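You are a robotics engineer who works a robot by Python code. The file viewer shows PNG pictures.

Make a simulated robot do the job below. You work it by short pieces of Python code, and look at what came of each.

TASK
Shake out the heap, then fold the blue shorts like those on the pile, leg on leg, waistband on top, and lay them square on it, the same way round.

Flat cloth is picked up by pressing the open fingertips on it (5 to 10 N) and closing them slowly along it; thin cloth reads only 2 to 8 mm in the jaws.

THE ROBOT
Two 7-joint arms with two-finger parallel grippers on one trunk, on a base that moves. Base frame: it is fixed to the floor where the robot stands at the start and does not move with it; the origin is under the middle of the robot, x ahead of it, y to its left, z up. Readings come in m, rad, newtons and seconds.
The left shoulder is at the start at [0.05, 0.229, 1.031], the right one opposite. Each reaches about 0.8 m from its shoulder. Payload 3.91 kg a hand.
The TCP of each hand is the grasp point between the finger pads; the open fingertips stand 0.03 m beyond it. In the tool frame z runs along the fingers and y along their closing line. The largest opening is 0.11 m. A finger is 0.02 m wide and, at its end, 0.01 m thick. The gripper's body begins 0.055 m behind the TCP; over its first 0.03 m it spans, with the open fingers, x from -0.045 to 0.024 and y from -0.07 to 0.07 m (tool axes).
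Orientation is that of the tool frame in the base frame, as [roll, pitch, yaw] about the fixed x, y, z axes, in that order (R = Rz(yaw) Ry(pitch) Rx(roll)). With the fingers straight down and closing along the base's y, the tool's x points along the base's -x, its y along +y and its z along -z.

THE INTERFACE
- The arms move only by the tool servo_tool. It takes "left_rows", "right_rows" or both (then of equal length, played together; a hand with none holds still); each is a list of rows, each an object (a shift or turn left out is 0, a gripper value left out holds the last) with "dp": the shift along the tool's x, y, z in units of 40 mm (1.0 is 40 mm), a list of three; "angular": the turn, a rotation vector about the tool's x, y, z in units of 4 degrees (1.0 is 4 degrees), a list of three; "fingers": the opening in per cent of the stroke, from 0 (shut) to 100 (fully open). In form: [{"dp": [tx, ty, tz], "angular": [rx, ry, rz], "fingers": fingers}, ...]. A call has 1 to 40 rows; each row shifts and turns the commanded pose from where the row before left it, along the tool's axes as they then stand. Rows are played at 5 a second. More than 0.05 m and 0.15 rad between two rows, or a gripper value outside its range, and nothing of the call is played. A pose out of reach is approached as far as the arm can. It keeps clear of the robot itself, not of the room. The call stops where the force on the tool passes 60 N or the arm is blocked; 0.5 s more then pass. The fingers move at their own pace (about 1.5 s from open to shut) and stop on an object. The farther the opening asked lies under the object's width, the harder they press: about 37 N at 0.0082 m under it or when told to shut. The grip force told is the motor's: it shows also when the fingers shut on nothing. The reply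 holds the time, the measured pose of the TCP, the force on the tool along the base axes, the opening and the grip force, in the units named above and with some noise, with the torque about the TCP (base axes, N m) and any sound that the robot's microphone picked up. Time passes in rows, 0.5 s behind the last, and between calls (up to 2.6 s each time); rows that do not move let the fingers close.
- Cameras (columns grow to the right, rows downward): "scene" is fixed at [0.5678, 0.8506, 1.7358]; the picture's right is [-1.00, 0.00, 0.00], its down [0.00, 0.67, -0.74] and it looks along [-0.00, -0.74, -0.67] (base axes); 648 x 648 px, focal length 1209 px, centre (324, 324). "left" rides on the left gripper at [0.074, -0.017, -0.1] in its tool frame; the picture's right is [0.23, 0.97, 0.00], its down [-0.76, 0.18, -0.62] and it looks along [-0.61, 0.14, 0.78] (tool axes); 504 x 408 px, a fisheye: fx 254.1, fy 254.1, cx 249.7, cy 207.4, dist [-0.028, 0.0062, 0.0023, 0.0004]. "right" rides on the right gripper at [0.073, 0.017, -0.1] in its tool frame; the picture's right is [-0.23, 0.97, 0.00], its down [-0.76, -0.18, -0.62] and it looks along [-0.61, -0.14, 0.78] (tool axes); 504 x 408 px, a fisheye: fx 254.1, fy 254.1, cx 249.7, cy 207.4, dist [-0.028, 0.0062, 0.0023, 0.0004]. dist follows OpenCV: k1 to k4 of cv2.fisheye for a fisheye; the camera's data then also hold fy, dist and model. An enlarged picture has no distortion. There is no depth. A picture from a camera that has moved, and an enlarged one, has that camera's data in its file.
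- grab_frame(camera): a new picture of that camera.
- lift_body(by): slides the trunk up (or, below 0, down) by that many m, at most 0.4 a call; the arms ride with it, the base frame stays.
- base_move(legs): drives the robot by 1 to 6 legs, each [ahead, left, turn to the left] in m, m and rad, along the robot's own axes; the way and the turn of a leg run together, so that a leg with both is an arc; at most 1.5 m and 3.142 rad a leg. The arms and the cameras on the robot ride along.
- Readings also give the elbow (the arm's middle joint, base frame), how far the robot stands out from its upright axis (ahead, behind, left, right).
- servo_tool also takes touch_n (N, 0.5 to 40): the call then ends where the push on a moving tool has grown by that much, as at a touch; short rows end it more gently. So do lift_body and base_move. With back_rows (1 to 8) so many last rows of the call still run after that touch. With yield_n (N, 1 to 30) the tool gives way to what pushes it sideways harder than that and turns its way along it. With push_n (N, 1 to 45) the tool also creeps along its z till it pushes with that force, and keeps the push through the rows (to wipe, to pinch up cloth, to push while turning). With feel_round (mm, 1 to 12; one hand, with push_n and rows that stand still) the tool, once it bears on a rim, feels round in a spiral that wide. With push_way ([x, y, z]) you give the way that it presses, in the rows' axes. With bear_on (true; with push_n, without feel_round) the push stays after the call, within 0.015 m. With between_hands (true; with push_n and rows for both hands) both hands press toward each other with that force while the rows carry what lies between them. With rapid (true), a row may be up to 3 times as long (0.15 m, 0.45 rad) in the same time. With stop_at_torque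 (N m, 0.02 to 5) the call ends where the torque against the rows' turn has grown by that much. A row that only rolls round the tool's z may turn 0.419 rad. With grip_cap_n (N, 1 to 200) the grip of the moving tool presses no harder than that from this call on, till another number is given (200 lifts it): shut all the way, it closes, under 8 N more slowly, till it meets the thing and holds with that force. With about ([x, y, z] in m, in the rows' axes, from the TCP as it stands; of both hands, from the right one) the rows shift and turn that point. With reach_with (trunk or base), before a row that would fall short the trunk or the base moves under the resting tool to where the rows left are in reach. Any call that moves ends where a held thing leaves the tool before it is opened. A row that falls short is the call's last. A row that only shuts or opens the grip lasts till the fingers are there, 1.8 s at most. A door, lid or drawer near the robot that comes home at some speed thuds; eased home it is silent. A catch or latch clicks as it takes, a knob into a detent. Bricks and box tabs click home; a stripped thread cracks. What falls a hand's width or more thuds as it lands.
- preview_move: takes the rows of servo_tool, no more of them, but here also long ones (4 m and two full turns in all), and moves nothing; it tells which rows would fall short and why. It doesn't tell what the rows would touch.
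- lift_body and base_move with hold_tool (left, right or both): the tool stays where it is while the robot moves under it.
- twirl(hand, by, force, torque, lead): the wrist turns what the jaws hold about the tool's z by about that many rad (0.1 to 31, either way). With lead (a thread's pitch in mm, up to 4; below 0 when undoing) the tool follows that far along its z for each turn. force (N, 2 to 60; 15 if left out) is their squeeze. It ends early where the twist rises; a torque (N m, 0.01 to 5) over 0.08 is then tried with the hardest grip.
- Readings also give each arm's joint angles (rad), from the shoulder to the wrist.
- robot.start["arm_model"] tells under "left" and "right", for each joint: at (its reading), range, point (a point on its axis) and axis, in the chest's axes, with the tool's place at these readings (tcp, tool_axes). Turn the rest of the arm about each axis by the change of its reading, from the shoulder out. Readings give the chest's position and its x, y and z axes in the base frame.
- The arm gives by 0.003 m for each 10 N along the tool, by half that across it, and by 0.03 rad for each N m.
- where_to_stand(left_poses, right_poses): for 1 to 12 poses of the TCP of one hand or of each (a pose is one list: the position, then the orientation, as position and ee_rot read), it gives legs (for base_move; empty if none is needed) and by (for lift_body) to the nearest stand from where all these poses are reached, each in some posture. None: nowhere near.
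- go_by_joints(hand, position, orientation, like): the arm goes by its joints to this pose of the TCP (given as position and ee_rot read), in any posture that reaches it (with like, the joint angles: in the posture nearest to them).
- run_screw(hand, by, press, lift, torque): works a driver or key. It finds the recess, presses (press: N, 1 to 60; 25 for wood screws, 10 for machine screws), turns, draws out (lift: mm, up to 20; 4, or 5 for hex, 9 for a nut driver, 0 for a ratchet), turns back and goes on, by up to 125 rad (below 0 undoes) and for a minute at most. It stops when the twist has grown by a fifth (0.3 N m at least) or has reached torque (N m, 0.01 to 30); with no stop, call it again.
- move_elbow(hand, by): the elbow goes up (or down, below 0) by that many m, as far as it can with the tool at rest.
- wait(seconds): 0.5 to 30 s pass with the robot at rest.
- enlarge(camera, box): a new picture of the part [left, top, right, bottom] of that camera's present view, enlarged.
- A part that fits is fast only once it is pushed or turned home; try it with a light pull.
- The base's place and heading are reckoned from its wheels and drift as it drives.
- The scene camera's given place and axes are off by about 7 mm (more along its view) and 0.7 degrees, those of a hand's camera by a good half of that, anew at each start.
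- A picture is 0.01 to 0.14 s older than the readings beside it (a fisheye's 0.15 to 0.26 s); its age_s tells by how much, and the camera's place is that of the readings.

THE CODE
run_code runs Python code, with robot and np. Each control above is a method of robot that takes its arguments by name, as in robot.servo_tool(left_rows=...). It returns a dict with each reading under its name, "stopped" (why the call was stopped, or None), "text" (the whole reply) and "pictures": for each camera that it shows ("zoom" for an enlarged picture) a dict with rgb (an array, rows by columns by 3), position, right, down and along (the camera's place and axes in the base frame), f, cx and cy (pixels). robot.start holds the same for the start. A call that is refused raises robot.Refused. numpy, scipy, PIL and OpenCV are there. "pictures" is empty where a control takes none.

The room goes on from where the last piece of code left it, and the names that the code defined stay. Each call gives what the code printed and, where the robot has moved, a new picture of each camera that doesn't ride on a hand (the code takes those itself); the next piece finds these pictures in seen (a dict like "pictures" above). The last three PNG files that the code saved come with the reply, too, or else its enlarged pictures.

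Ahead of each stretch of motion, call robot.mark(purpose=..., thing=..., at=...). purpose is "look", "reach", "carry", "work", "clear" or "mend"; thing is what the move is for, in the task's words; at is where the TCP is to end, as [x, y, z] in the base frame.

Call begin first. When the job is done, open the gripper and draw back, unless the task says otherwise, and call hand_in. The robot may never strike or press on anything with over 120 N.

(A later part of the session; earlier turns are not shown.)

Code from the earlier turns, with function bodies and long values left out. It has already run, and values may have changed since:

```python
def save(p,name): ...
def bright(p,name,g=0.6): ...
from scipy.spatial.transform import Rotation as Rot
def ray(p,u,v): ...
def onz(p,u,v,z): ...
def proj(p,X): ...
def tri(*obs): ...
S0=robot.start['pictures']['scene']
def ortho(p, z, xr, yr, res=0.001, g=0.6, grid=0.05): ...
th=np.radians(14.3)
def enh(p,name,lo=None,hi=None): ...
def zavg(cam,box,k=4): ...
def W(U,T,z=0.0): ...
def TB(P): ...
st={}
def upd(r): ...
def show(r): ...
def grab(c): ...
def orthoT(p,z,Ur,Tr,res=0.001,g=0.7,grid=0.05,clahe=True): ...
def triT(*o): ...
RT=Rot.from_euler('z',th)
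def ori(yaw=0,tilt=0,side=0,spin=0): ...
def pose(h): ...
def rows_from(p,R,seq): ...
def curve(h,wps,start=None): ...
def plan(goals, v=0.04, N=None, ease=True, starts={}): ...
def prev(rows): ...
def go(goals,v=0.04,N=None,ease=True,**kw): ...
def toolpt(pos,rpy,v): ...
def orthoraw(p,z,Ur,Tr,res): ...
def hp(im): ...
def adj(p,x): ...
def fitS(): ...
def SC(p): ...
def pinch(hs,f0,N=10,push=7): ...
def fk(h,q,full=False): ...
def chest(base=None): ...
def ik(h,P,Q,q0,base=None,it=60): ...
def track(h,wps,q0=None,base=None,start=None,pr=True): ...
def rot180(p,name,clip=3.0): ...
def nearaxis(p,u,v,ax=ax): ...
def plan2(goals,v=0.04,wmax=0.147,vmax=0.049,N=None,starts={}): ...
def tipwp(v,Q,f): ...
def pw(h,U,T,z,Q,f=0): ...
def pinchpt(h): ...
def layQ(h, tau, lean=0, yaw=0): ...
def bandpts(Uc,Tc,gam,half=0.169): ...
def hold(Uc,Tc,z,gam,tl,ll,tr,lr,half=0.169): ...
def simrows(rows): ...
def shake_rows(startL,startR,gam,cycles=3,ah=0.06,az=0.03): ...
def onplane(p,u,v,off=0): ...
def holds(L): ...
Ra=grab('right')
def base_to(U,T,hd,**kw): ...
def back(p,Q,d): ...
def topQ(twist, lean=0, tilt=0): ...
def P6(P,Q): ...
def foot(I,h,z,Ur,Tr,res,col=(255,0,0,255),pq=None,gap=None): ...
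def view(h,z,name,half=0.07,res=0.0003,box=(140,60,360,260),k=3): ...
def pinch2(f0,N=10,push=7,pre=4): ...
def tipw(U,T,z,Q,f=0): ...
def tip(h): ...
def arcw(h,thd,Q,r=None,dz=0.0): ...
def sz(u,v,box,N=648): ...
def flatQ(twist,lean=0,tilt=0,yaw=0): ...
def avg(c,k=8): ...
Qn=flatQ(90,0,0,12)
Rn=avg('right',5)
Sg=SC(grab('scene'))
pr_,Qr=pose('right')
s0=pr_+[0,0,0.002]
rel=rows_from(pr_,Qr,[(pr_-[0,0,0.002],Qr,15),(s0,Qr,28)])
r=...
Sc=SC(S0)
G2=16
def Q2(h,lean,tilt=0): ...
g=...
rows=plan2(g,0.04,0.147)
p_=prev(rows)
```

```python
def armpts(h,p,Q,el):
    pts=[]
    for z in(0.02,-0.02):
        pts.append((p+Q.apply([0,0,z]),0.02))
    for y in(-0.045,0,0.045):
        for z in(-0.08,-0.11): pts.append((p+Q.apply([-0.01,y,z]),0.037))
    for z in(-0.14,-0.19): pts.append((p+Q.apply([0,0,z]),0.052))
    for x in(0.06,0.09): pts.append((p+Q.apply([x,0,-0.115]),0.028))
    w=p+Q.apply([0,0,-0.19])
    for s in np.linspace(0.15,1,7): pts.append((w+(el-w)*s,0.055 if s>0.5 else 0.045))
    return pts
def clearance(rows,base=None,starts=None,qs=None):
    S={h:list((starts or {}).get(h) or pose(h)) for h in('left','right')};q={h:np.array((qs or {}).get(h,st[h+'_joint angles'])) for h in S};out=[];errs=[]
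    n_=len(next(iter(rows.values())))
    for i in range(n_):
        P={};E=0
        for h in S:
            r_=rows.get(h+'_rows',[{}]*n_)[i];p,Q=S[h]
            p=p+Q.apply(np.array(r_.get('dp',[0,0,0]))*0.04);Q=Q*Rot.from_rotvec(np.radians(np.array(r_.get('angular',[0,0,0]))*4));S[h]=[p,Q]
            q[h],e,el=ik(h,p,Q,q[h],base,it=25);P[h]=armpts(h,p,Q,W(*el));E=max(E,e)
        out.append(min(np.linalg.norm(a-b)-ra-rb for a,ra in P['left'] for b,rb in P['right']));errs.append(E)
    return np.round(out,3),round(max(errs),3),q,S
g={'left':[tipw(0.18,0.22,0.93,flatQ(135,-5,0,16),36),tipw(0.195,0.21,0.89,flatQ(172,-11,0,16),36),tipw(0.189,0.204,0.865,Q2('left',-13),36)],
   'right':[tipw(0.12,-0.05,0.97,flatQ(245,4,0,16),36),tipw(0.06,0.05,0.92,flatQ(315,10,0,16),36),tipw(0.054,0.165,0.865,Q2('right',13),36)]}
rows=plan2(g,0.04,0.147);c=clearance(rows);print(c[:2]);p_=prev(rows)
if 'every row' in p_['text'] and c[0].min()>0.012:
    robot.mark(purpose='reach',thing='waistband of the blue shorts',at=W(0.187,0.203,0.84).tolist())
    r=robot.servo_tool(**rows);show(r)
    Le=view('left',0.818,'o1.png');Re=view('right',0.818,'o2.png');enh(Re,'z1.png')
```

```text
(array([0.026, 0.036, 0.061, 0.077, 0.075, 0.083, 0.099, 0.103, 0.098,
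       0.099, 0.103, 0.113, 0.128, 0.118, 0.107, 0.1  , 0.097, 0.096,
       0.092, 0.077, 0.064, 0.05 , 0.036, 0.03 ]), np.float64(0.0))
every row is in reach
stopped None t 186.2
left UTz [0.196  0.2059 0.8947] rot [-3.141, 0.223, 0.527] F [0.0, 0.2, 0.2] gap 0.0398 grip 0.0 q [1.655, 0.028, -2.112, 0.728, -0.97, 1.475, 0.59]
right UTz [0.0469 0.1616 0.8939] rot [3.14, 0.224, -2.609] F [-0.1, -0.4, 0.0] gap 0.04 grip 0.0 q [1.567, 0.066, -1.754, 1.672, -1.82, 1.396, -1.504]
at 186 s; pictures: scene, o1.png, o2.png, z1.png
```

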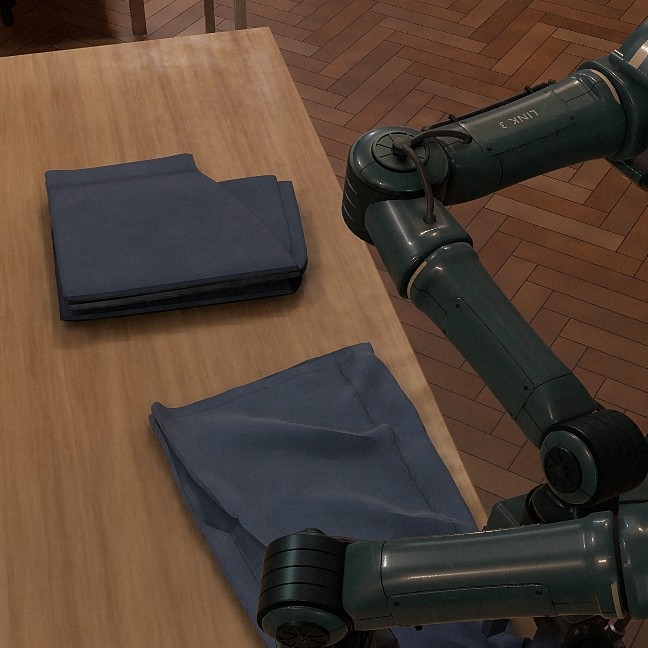

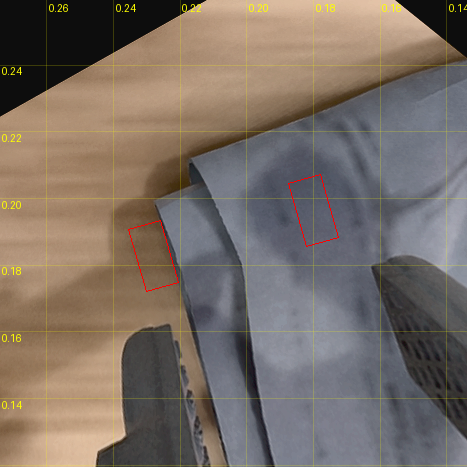

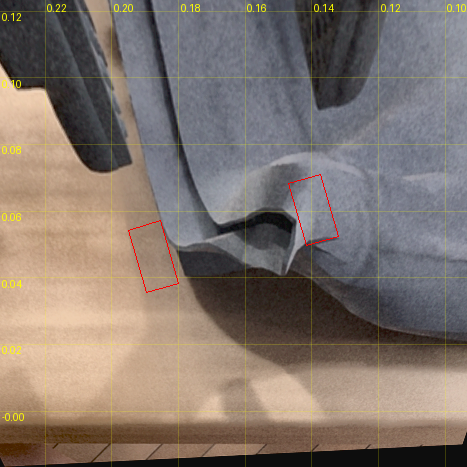

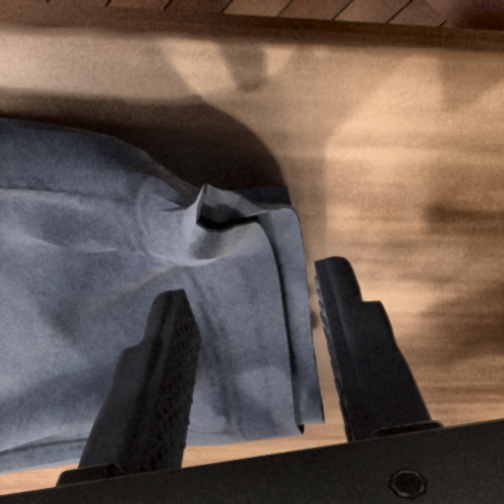

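```python
g={'left':[tipw(0.185,0.2055,0.822,Q2('left',-16),36)],'right':[tipw(0.074,0.1745,0.822,Q2('right',16),36)]}
rows=plan2(g,0.018,0.1);c=clearance(rows);print(c[:2]);p_=prev(rows)
if 'every row' in p_['text'] and c[0].min()>0.012:
    r=robot.servo_tool(**rows);show(r);print(tip('left'),tip('right'))
    r=pinch2({'left':36,'right':36},N=9,push=6,pre=5);print(tip('left'),tip('right'))
    enh(zavg('left',[150,60,350,260],2),'z1.png');enh(zavg('right',[150,60,350,260],4),'z2.png')
```

```text
(array([0.03 , 0.025, 0.019, 0.016]), np.float64(0.0))
every row is in reach
stopped None t 187.4
left UTz [0.1922 0.2076 0.8507] rot [3.14, 0.286, 0.525] F [0.1, 0.5, 0.6] gap 0.0398 grip 0.1 q [1.531, -0.033, -2.115, 0.553, -0.97, 1.508, 0.503]
right UTz [0.066  0.1722 0.851 ] rot [-3.138, 0.274, -2.607] F [-0.3, -0.4, -0.1] gap 0.04 grip 0.0 q [1.503, 0.026, -1.831, 1.571, -1.925, 1.319, -1.518]
[0.18403897 0.2052429  0.82191864] [0.07382909 0.17433332 0.8221193 ]
stopped None t 196.1
left UTz [0.1893 0.2068 0.8407] rot [3.14, 0.279, 0.529] F [0.4, 0.6, 5.9] gap 0.0055 grip 7.4 q [1.518, -0.024, -2.117, 0.574, -0.981, 1.48, 0.517]
right UTz [0.0696 0.173  0.8405] rot [3.142, 0.285, -2.613] F [1.3, -1.6, 6.1] gap 0.0079 grip 16.8 q [1.484, 0.021, -1.847, 1.552, -1.951, 1.297, -1.515]
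[0.18135234 0.20445469 0.8118601 ] [0.07773833 0.17529782 0.81171015]
at 196 s; pictures: scene, z1.png, z2.png
```

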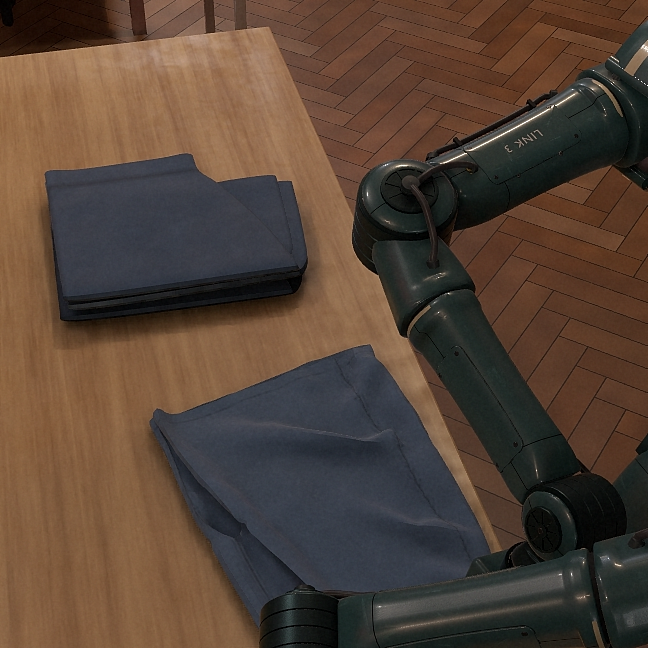

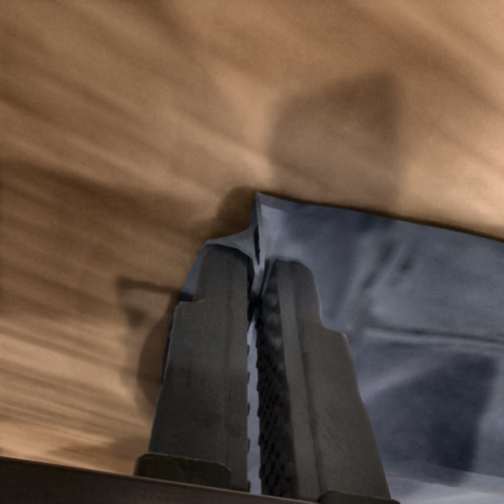

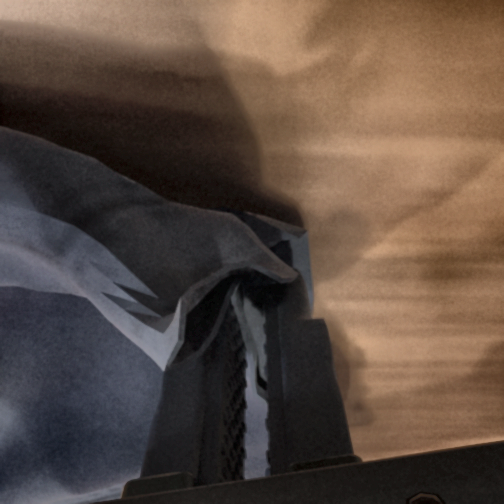

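```python
GA=14.5
b3=np.array([np.cos(np.radians(GA)),np.sin(np.radians(GA))]);e3=np.array([np.sin(np.radians(GA)),-np.cos(np.radians(GA))])
L2s,R2s=tip('left')[:2].copy(),tip('right')[:2].copy()
def f2(s,z,tl=0,ll=-16,lr=16,tr=None,db=0):
    return tipw(*(L2s+s*e3+db*b3),z,Q2('left',ll,tl)),tipw(*(R2s+s*e3+db*b3),z,Q2('right',lr,tl if tr is None else tr))
def goals(L):
    return {'left':[a for a,b in L],'right':[b for a,b in L]}
g=goals([f2(0.016,0.875,3)])
rows=plan2(g,0.022,0.1);c=clearance(rows);print(c[:2]);p_=prev(rows)
if 'every row' in p_['text']:
    robot.mark(purpose='work',thing='blue shorts (fold the waistband over onto the legs)',at=W(0.3,-0.26,0.85).tolist())
    r=robot.servo_tool(**rows);show(r)
    enh(zavg('left',[130,30,380,260],2),'z1.png');enh(zavg('right',[130,30,380,260],4),'z2.png')
```

```text
(array([0.018, 0.019, 0.019, 0.019, 0.019]), np.float64(0.0))
every row is in reach
stopped None t 198.1
left UTz [0.1926 0.1927 0.9003] rot [3.094, 0.284, 0.515] F [-0.1, 0.1, 0.2] gap 0.0029 grip 37.2 q [1.63, 0.009, -2.061, 0.67, -0.946, 1.538, 0.565]
right UTz [0.0736 0.1602 0.9005] rot [-3.089, 0.272, -2.597] F [0.6, -0.5, -0.6] gap 0.0064 grip 10.9 q [1.599, 0.056, -1.775, 1.616, -1.831, 1.417, -1.553]
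at 198 s; pictures: scene, z1.png, z2.png
```

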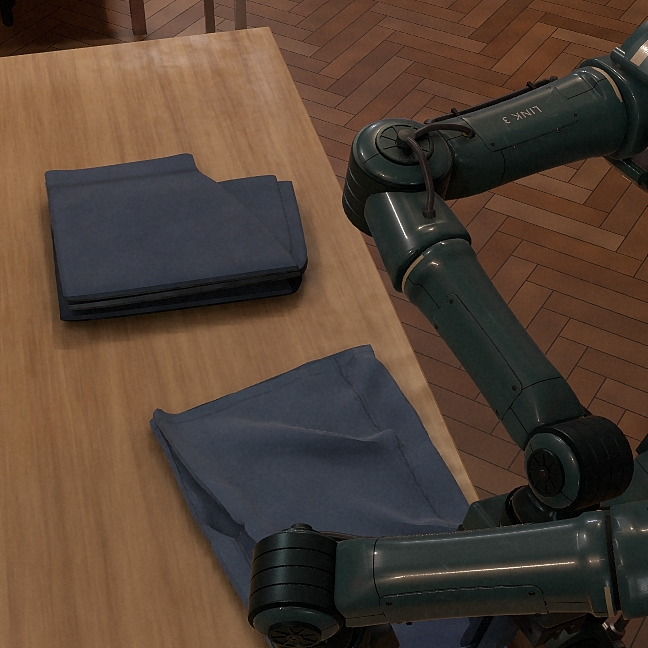

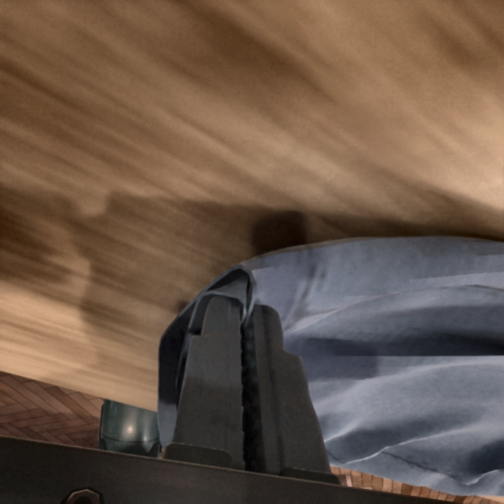

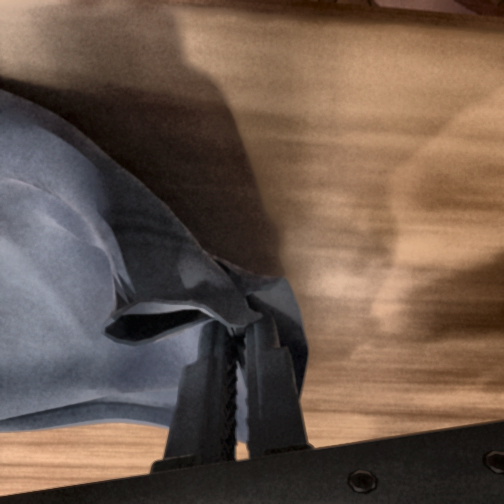

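```python
g=goals([f2(0.0,0.822,0)])
rows=plan2(g,0.02,0.1)
pR_,QR_,_=g['right'][0]
up=[(pR_,QR_,18),(pR_+[0,0,0.003],QR_,34),(pR_-QR_.apply([0,0,0.015]),QR_,42),(pR_-QR_.apply([0,0,0.035]),QR_,45),(pR_-QR_.apply([0,0,0.045]),QR_,45)]
rows={'left_rows':rows['left_rows']+[{}]*len(up),'right_rows':rows['right_rows']+rows_from(pR_,QR_,up)}
p_=prev(rows)
if 'every row' in p_['text']:
    robot.mark(purpose='mend',thing='waistband of the blue shorts (regrip all layers)',at=pR_.tolist())
    r=robot.servo_tool(**rows);show(r)
    Re=view('right',0.816,'o2.png',half=0.08,box=(110,20,390,260),k=6);enh(Re,'z1.png');enh(zavg('left',[130,30,380,260],2),'z2.png')
```

```text
every row is in reach
stopped None t 200.6
left UTz [0.1894 0.2064 0.8512] rot [3.136, 0.277, 0.529] F [0.3, -0.2, 1.0] gap 0.0029 grip 37.0 q [1.543, -0.005, -2.096, 0.618, -0.991, 1.485, 0.539]
right UTz [0.0579 0.1692 0.8939] rot [-3.142, 0.283, -2.613] F [0.0, -0.4, -0.1] gap 0.0499 grip 0.0 q [1.578, 0.047, -1.775, 1.649, -1.868, 1.381, -1.491]
at 201 s; pictures: scene, o2.png, z1.png, z2.png
```

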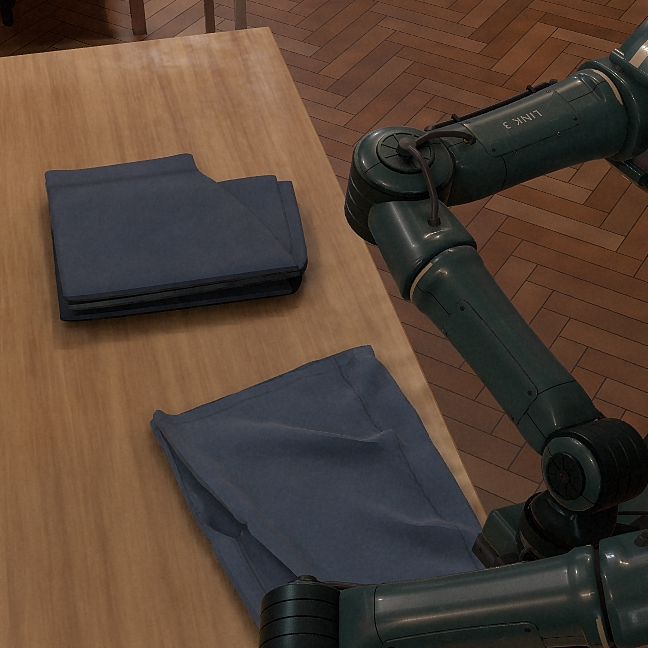

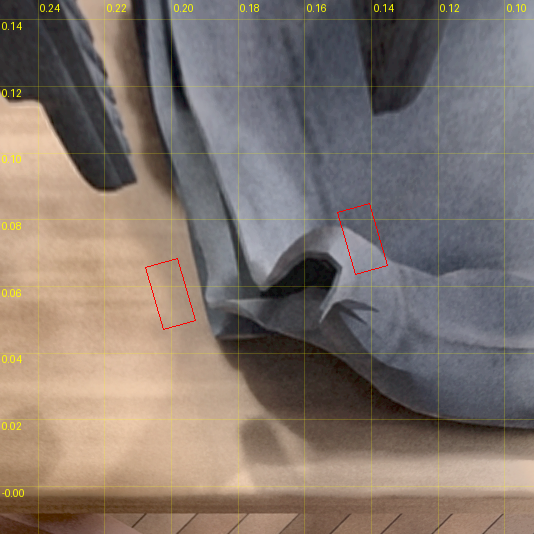

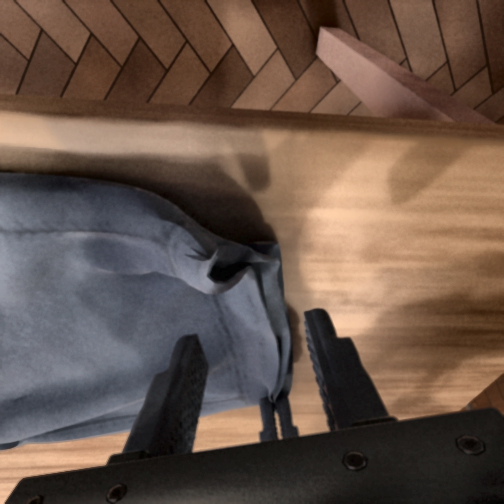

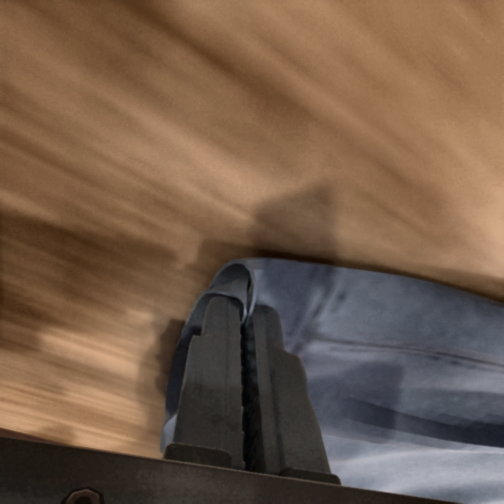

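```python
g={'right':[tipw(0.081,0.182,0.84,Q2('right',22,7),42),tipw(0.08,0.1815,0.8185,Q2('right',22,8),42),tipw(0.061,0.1765,0.8165,Q2('right',14,8),42)]}
rows=plan2(g,0.012,0.1);c=clearance(rows);print(c[:2]);p_=prev(rows)
if 'every row' in p_['text'] and c[0].min()>0.008:
    r=robot.servo_tool(**rows);show(r);print(tip('right'))
    Re=view('right',0.816,'o2.png',half=0.08,box=(110,20,390,260),k=6);enh(Re,'z1.png')
```

```text
(array([ 0.01 ,  0.005,  0.001, -0.001,  0.001,  0.006,  0.013,  0.01 ,
        0.007,  0.004,  0.003,  0.002]), np.float64(0.0))
every row is in reach
at 201 s; pictures: scene
```

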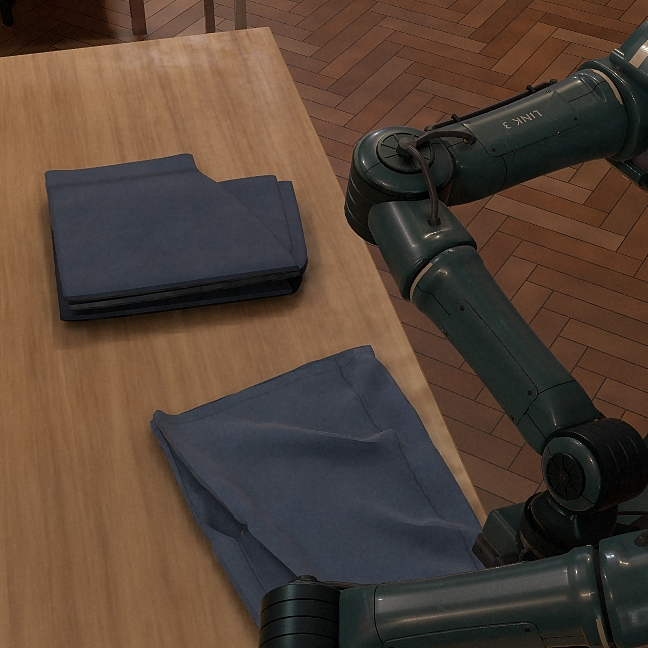

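```python
tl=tip('left')
g={'right':[tipw(0.08,0.1815,0.842,Q2('right',22,5),42),tipw(0.079,0.181,0.8185,Q2('right',22,8),42),tipw(0.061,0.1765,0.8165,Q2('right',15,8),42)],
   'left':[tipw(tl[0],tl[1],0.824,Q2('left',-17,14)),tipw(tl[0],tl[1],0.824,Q2('left',-17,16)),tipw(tl[0],tl[1],0.824,Q2('left',-17,16))]}
rows=plan2(g,0.012,0.1);c=clearance(rows);print(c[:2]);p_=prev(rows)
if 'every row' in p_['text'] and c[0].min()>0.008:
    r=robot.servo_tool(**rows);show(r);print(tip('right'))
    Re=view('right',0.816,'o2.png',half=0.08,box=(110,20,390,260),k=6);enh(Re,'z1.png')
```

```text
(array([0.013, 0.015, 0.018, 0.022, 0.025, 0.029, 0.033, 0.038, 0.04 ,
       0.044, 0.042, 0.039, 0.038, 0.037, 0.036]), np.float64(0.0))
every row is in reach
stopped None t 203.9
left UTz [0.1878 0.214  0.8513] rot [2.849, 0.284, 0.443] F [0.0, 0.7, 0.3] gap 0.0029 grip 37.2 q [1.51, 0.152, -1.972, 0.712, -0.901, 1.4, 0.398]
right UTz [0.0518 0.1794 0.8451] rot [-2.997, 0.259, -2.579] F [-0.2, 0.1, 0.4] gap 0.046 grip 0.1 q [1.508, -0.096, -1.864, 1.473, -1.871, 1.426, -1.524]
[0.06032149 0.1776277  0.81640322]
at 204 s; pictures: scene, o2.png, z1.png
```

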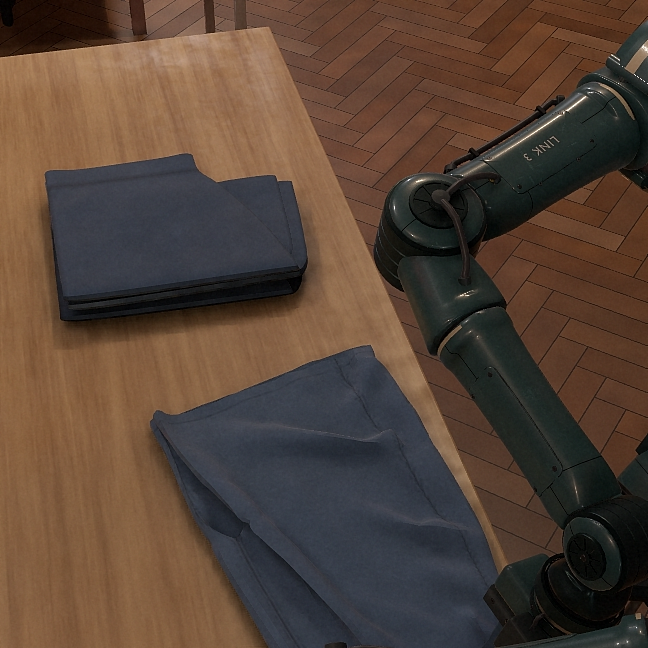

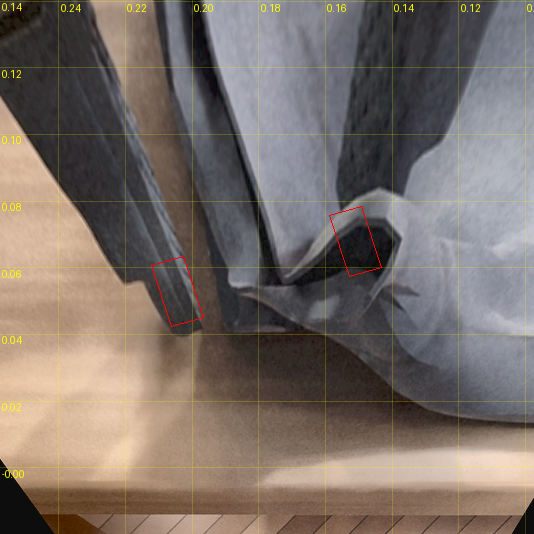

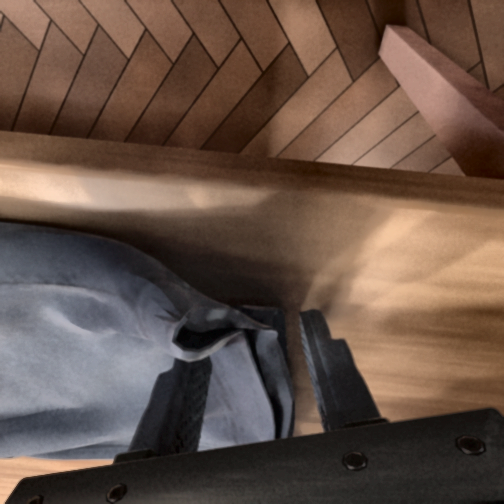

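```python
r=pinch2({'right':42},N=11,push=5,pre=4);print(tip('right'))
enh(zavg('right',[150,60,350,260],5),'z2.png')
```

```text
stopped None t 214.0
left UTz [0.1876 0.2137 0.8515] rot [2.85, 0.285, 0.443] F [-0.4, 0.4, 0.3] gap 0.0029 grip 36.7 q [1.51, 0.152, -1.972, 0.71, -0.901, 1.4, 0.398]
right UTz [0.055  0.1776 0.8404] rot [-2.985, 0.262, -2.576] F [2.1, -2.5, 5.6] gap 0.0086 grip 16.0 q [1.501, -0.101, -1.876, 1.457, -1.876, 1.426, -1.531]
[0.06377204 0.17557618 0.81177832]
at 214 s; pictures: scene, z2.png
```

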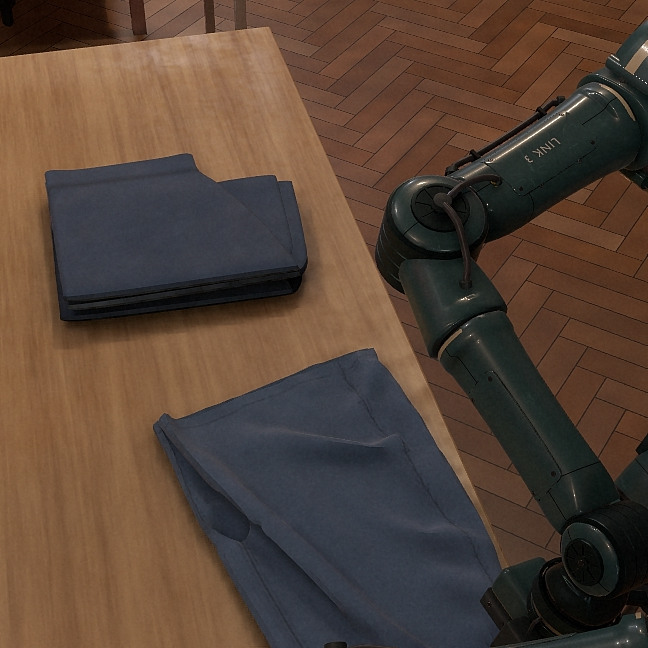

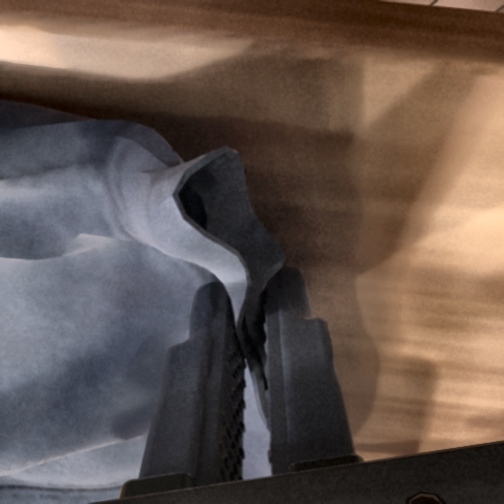

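```python
L2s,R2s=tip('left')[:2].copy(),tip('right')[:2].copy();print(L2s,R2s,(L2s-R2s)@b3,(L2s-R2s)@e3)
g=goals([f2(0.03,0.915,16,-16,15,6)])
rows=plan2(g,0.025,0.1);c=clearance(rows);print(c[:2]);p_=prev(rows)
if 'every row' in p_['text']:
    robot.mark(purpose='work',thing='blue shorts (fold the waistband over onto the legs)',at=W(0.3,-0.26,0.85).tolist())
    r=robot.servo_tool(**rows);show(r)
    enh(zavg('left',[130,30,380,260],2),'z1.png');enh(zavg('right',[110,30,380,260],4),'z2.png')
```

```text
[0.18136859 0.20368273] [0.06377204 0.17557618] 0.1208881447798563 0.002232538377878804
(array([0.038, 0.04 , 0.042, 0.043, 0.045, 0.046, 0.047]), np.float64(0.0))
every row is in reach
stopped None t 215.8
left UTz [0.1948 0.1842 0.9429] rot [2.857, 0.272, 0.447] F [-0.2, 0.3, 0.3] gap 0.0029 grip 37.4 q [1.681, 0.134, -1.955, 0.794, -0.846, 1.482, 0.522]
right UTz [0.063  0.1474 0.9417] rot [-3.037, 0.257, -2.587] F [0.6, -0.2, -1.1] gap 0.0068 grip 10.3 q [1.676, 0.068, -1.724, 1.67, -1.737, 1.52, -1.55]
at 216 s; pictures: scene, z1.png, z2.png
```

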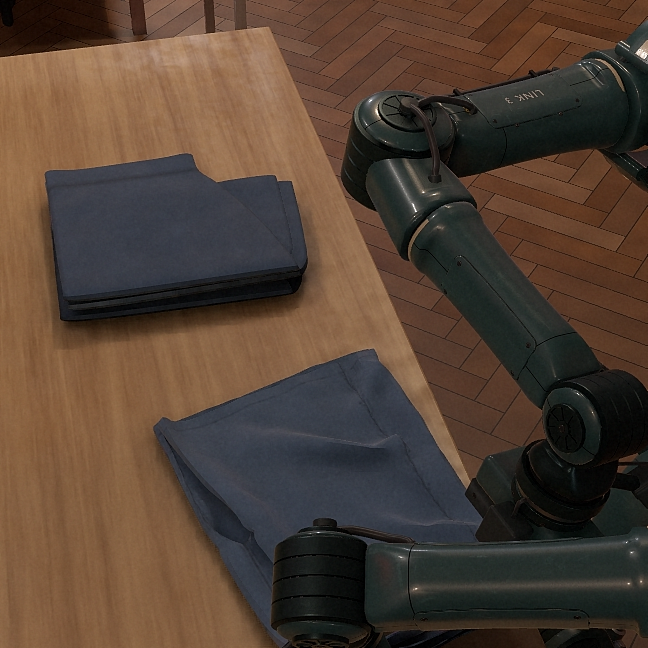

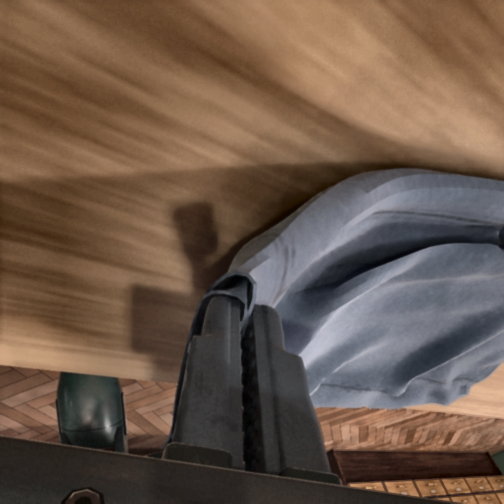

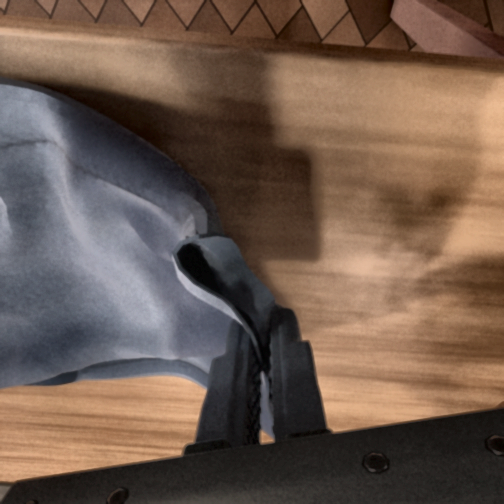

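```python
g=goals([f2(0.085,0.807+0.183,12,-12,20,0,db=-0.022)])
rows=plan2(g,0.028,0.1);c=clearance(rows);print(c[:2]);p_=prev(rows)
x,y,h=st['robot x, y, heading'];U0,T0,_=TB([x,y,0]);hd0=np.degrees(h-th)
mv=0.315*e3+0.048*b3;base=(U0+mv[0],T0+mv[1],hd0,1.14);print(base)
stt={h_:(g[h_][0][0]+RT.apply([mv[0],mv[1],0]),g[h_][0][1]) for h_ in g}
gE=goals([f2(0.46,0.90,4,-9,23,-8,db=0.008),f2(0.485,0.835,0,-8,24,-12)])
rowsE=plan2(gE,0.025,0.1,starts=stt);c2=clearance(rowsE,base,stt,c[2]);print(c2[:3])
if 'every row' in p_['text'] and c[0].min()>0.01 and c2[0].min()>0.008 and c2[1]<0.003:
    r=robot.servo_tool(**rows);show(r)
    r=base_to(base[0],base[1],hd0);print(tip('left'),tip('right'))
    Sg=SC(grab('scene'));Lg=grab('left');Rg=grab('right');bright(Lg,'l.png',0.7);bright(Rg,'r.png',0.7)
```

```text
(array([0.05 , 0.057, 0.061, 0.065, 0.067, 0.068]), np.float64(0.0))
every row is in reach
(np.float64(-0.2023107510494795), np.float64(-0.30445064998797633), np.float64(15.78028424436822), 1.14)
(array([0.073, 0.078, 0.084, 0.086, 0.086, 0.086, 0.086, 0.086, 0.086,
       0.086]), np.float64(0.0), {'left': array([ 1.5006361 , -0.26354131, -1.84195959,  0.70613827, -1.30502114,
        1.43629484,  0.94634324]), 'right': array([ 1.46285961,  0.75738219, -1.90594601,  2.33707852, -2.3841378 ,
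        1.19398528, -1.32381845])})
stopped None t 217.6
left UTz [0.1859 0.1233 1.0183] rot [2.921, 0.204, 0.489] F [-0.4, 0.2, 0.0] gap 0.0029 grip 37.0 q [1.85, 0.073, -1.923, 0.935, -0.85, 1.477, 0.757]
right UTz [0.0548 0.0851 1.0168] rot [3.138, 0.344, -2.607] F [0.7, -0.4, -1.1] gap 0.0068 grip 9.7 q [1.801, 0.333, -1.604, 2.002, -1.698, 1.545, -1.482]
stopped None t 221.1
left UTz [ 0.3088 -0.1705  1.018 ] rot [2.92, 0.204, 0.483] F [-0.9, 0.2, 0.2] gap 0.0029 grip 37.0 q [1.85, 0.077, -1.923, 0.939, -0.85, 1.477, 0.757]
right UTz [ 0.1776 -0.2091  1.0172] rot [3.131, 0.347, -2.616] F [0.4, 0.5, -0.8] gap 0.0068 grip 9.2 q [1.799, 0.339, -1.602, 2.009, -1.702, 1.539, -1.478]
base [-0.211 -0.301  0.   ] 15.0
[ 0.30454534 -0.1783159   0.98934041] [ 0.18732074 -0.20603407  0.98898967]
at 222 s; pictures: scene, l.png, r.png
```

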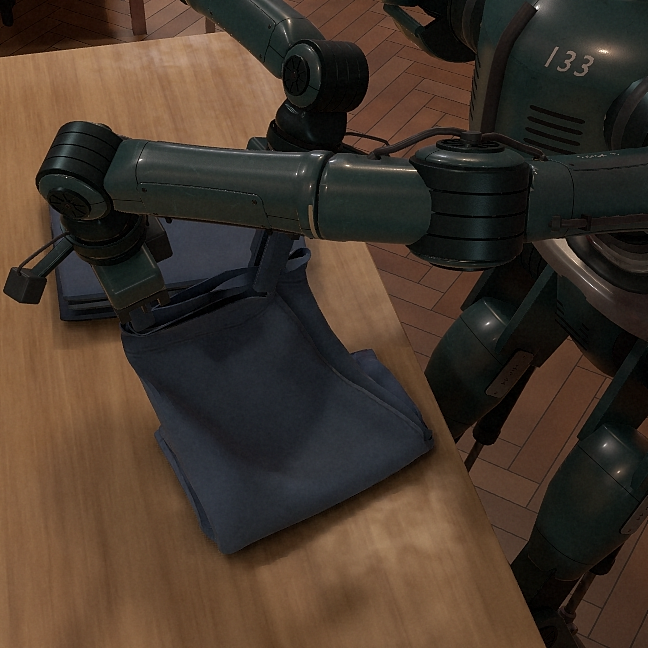

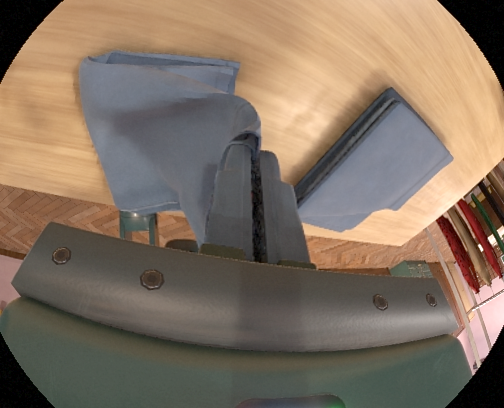

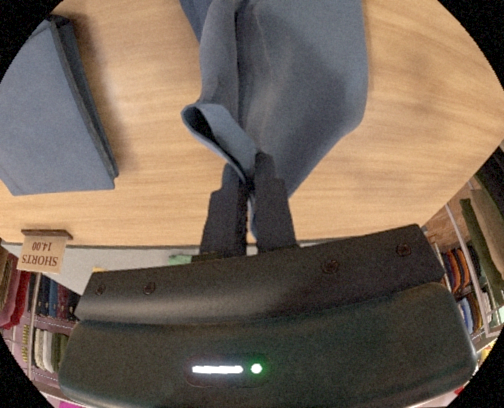

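```python
Sg=SC(grab('scene'));Lg=avg('left',2);Rg=avg('right',6)
zs=SC(zavg('scene',[90,210,450,570],3));enh(zs,'z1.png')
orthoT(Lg,0.812,(-0.05,0.42),(-0.36,0.1),res=0.0007).save('o1.png')
orthoT(Lg,0.849,(-0.0,0.45),(-0.75,-0.3),res=0.0007).save('o2.png')
for h_ in('left','right'):
    p,Q=pose(h_);print(h_,[proj(Sg,p+Q.apply([x,y,0.03])).round(1).tolist() for x,y in[(0.01,-0.0115 if h_=='left' else 0.0135),(-0.01,-0.0115 if h_=='left' else 0.0135)]])
for nm,p,uv,z in[('hem in',Sg,(155,432),.812),('hem in',Lg,(240,63),.812),('hem out',Sg,(374,351),.812),('fold far',Sg,(224,553),.815),('fold near',Sg,(434,447),.815),('pile wb far',Lg,(453,159),.849),('pile wb near',Lg,(398,210),.849),('pile fold far',Lg,(400,96),.849),('pile fold near',Rg,(48,20),.849),('pile fold far',Rg,(114,188),.849)]:
    print(nm,TB(onz(p,*uv,z)).round(3))
```

```text
left [[134.7, 338.4], [154.0, 328.6]]
right [[271.5, 294.2], [253.9, 295.1]]
hem in [ 0.301 -0.208  0.812]
hem in [ 0.314 -0.195  0.812]
hem out [ 0.044 -0.273  0.812]
fold far [ 0.26  -0.033  0.815]
fold near [ 0.025 -0.115  0.815]
pile wb far [ 0.394 -0.652  0.849]
pile wb near [ 0.213 -0.659  0.849]
pile fold far [ 0.396 -0.389  0.849]
pile fold near [ 0.101 -0.395  0.849]
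pile fold far [ 0.377 -0.402  0.849]
at 226 s; pictures: z1.png, o1.png, o2.png
```

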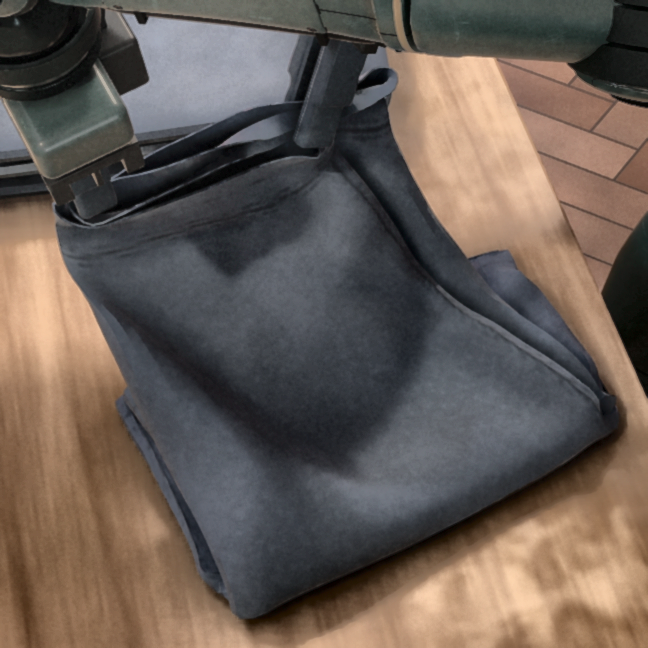

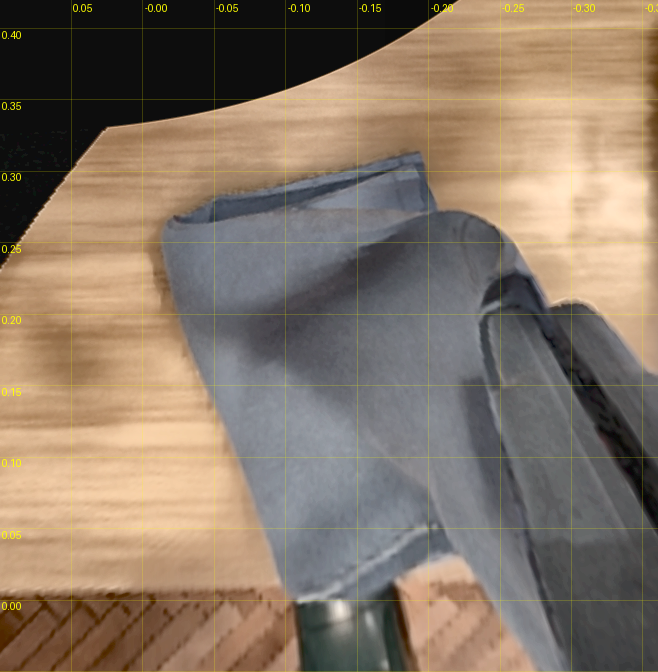

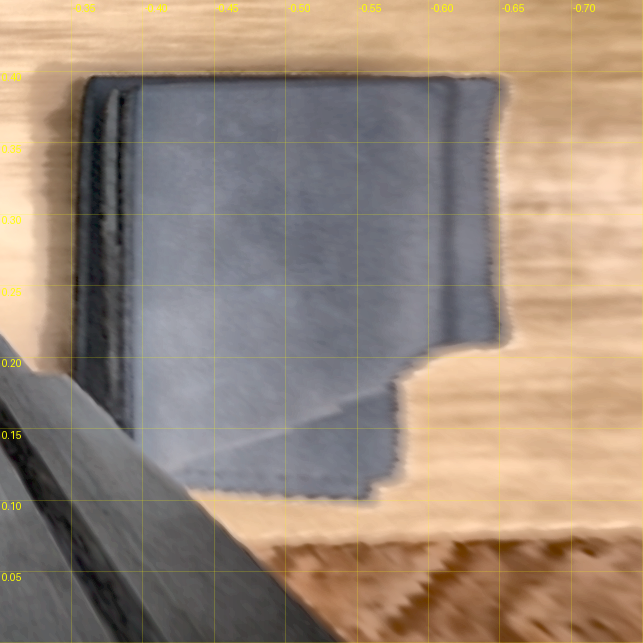

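```python
gE=goals([f2(0.44,0.935,8,-10,22,-5,db=0.016),f2(0.463,0.875,3,-9,23,-10,db=0.01),f2(0.47,0.83,0,-8,24,-12,db=0.008)])
rowsE=plan2(gE,0.022,0.1);c2=clearance(rowsE);print(c2[:2]);p_=prev(rowsE)
if 'every row' in p_['text'] and c2[0].min()>0.008:
    r=robot.servo_tool(**rowsE);show(r);print(tip('left'),tip('right'))
    Sg=SC(grab('scene'));Lg=avg('left',2);Rg=avg('right',5);bright(Rg,'r.png',0.7)
    zs=SC(zavg('scene',[90,230,450,590],3));enh(zs,'z1.png')
    orthoT(Lg,0.82,(-0.05,0.42),(-0.36,0.1),res=0.0007).save('o1.png')
```

```text
(array([0.073, 0.076, 0.081, 0.085, 0.086, 0.086, 0.086, 0.086, 0.086,
       0.086, 0.086]), np.float64(0.0))
every row is in reach
stopped None t 228.9
left UTz [ 0.3103 -0.2493  0.86  ] rot [3.142, 0.136, 0.531] F [-0.7, -0.7, 1.9] gap 0.0029 grip 36.6 q [1.58, -0.279, -2.098, 0.668, -1.028, 1.347, 0.864]
right UTz [ 0.1792 -0.2871  0.8573] rot [2.916, 0.414, -2.711] F [1.0, 0.4, 1.1] gap 0.0068 grip 10.0 q [1.431, 0.696, -1.866, 2.26, -2.368, 1.199, -1.351]
[ 0.30635816 -0.25045512  0.83027702] [ 0.18953512 -0.27840916  0.83053036]
at 229 s; pictures: scene, r.png, z1.png, o1.png
```

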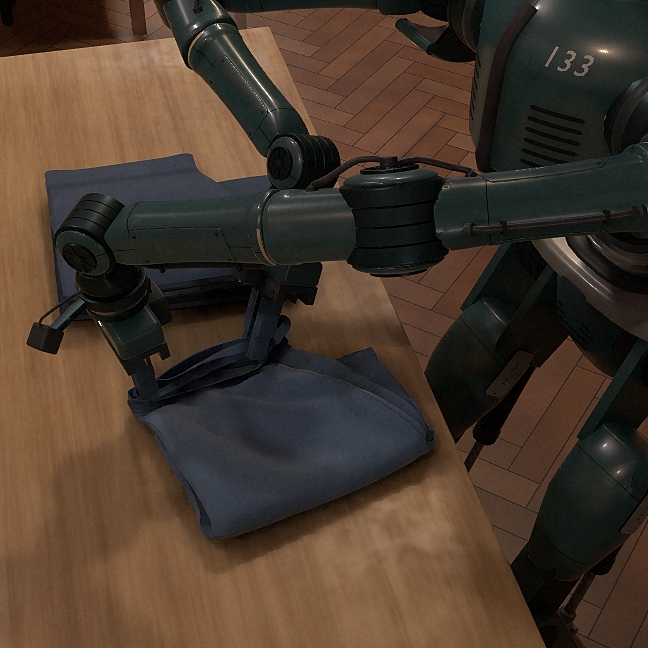

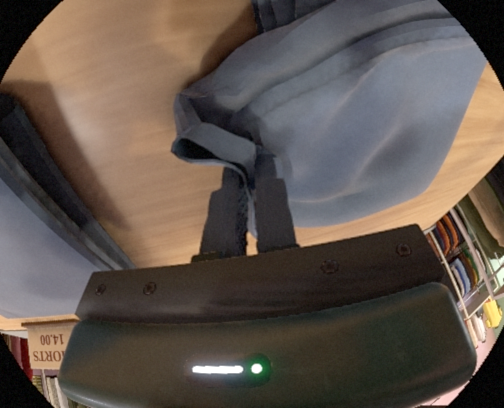

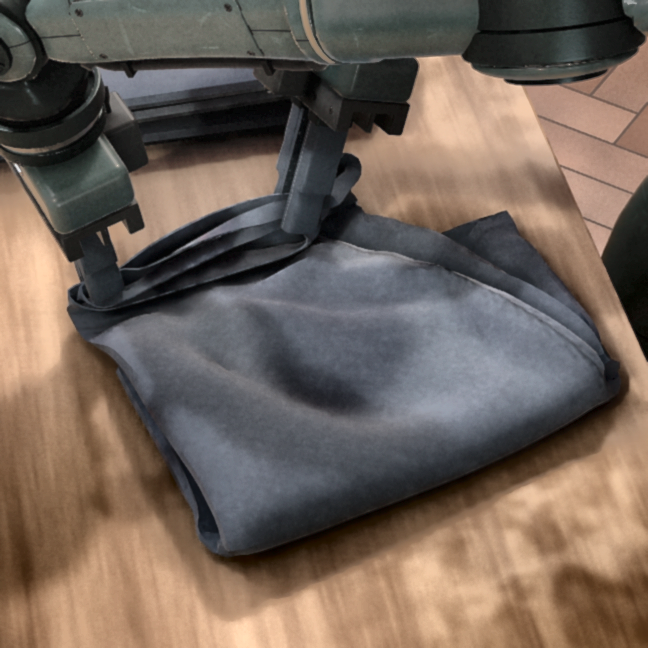

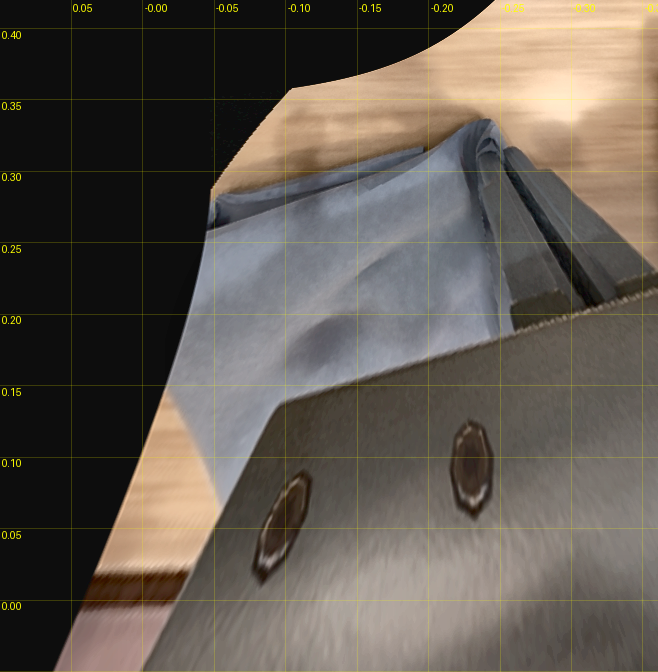

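```python
gE=goals([f2(0.494,0.829,-18,0,22,-16,db=0.008)])
rowsE=plan2(gE,0.015,0.09);c2=clearance(rowsE);print(c2[:2]);p_=prev(rowsE)
if 'every row' in p_['text'] and c2[0].min()>0.008:
    r=robot.servo_tool(**rowsE);show(r);print(tip('left'),tip('right'))
    zs=SC(zavg('scene',[90,230,450,590],3));enh(zs,'z1.png')
    Lg=avg('left',2);Rg=avg('right',5);bright(Rg,'r.png',0.7);bright(Lg,'l.png',0.7)
```

```text
(array([0.085, 0.072, 0.058, 0.05 , 0.044, 0.043]), np.float64(0.166))
left hand would fall short: row 4, 5 (row 4: joint 2 at its end (1 is at the shoulder); short by 0.007 m and 0.07 rad; no clear posture reaches the last pose from here; it does with the base 0.1 m ahead and 0.0 to the left; it does with the tool turned by [0.244, -0.436, -0.157] rad about the base axes; with reach_with the robot looks for a place from which the rows are in reach)
at 229 s; pictures: scene
```

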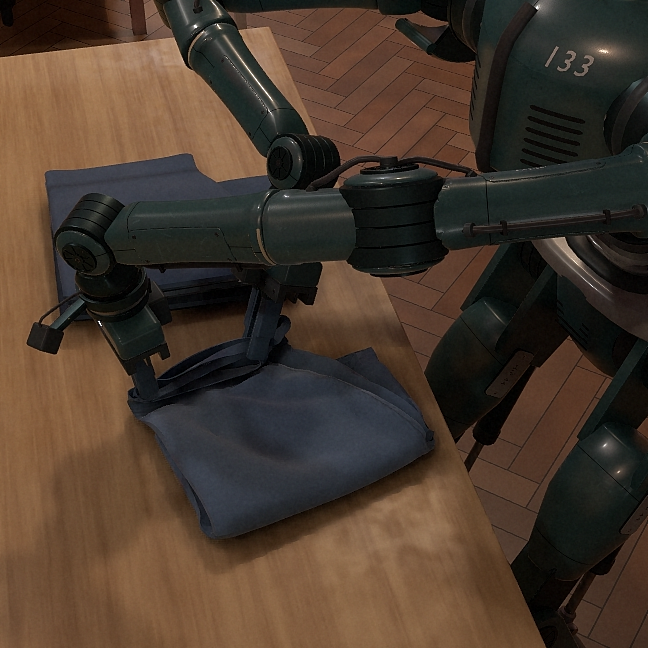

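```python
gE=goals([f2(0.494,0.829,0,-2,22,-18,db=0.008)])
rowsE=plan2(gE,0.012,0.07);c2=clearance(rowsE);print(c2[:3]);p_=prev(rowsE)
if 'every row' in p_['text'] and c2[0].min()>0.008:
    r=robot.servo_tool(**rowsE);show(r);print(tip('left'),tip('right'))
    zs=SC(zavg('scene',[90,230,450,590],3));enh(zs,'z1.png')
    Lg=avg('left',2);Rg=avg('right',5);bright(Rg,'r.png',0.7);bright(Lg,'l.png',0.7)
```

```text
(array([0.085, 0.081, 0.076, 0.073]), np.float64(0.0), {'left': array([ 1.4913923 , -0.26474925, -1.83387226,  0.73114909, -1.41025129,
        1.37133607,  1.00070015]), 'right': array([ 1.42318878,  0.86440693, -1.87132282,  2.27762176, -2.33204131,
        1.01062397, -1.4588005 ])})
every row is in reach
stopped None t 230.4
left UTz [ 0.3141 -0.2718  0.8591] rot [-3.137, 0.038, 0.531] F [-2.1, -0.3, 1.0] gap 0.0029 grip 36.8 q [1.583, -0.309, -2.075, 0.714, -1.134, 1.281, 0.962]
right UTz [ 0.1867 -0.3118  0.8552] rot [2.801, 0.365, -2.737] F [1.3, 0.8, 0.3] gap 0.0068 grip 9.1 q [1.417, 0.867, -1.869, 2.278, -2.337, 1.007, -1.461]
[ 0.3130101  -0.27197404  0.82912197] [ 0.19514886 -0.30029616  0.82878606]
at 233 s; pictures: scene, z1.png, r.png, l.png
```

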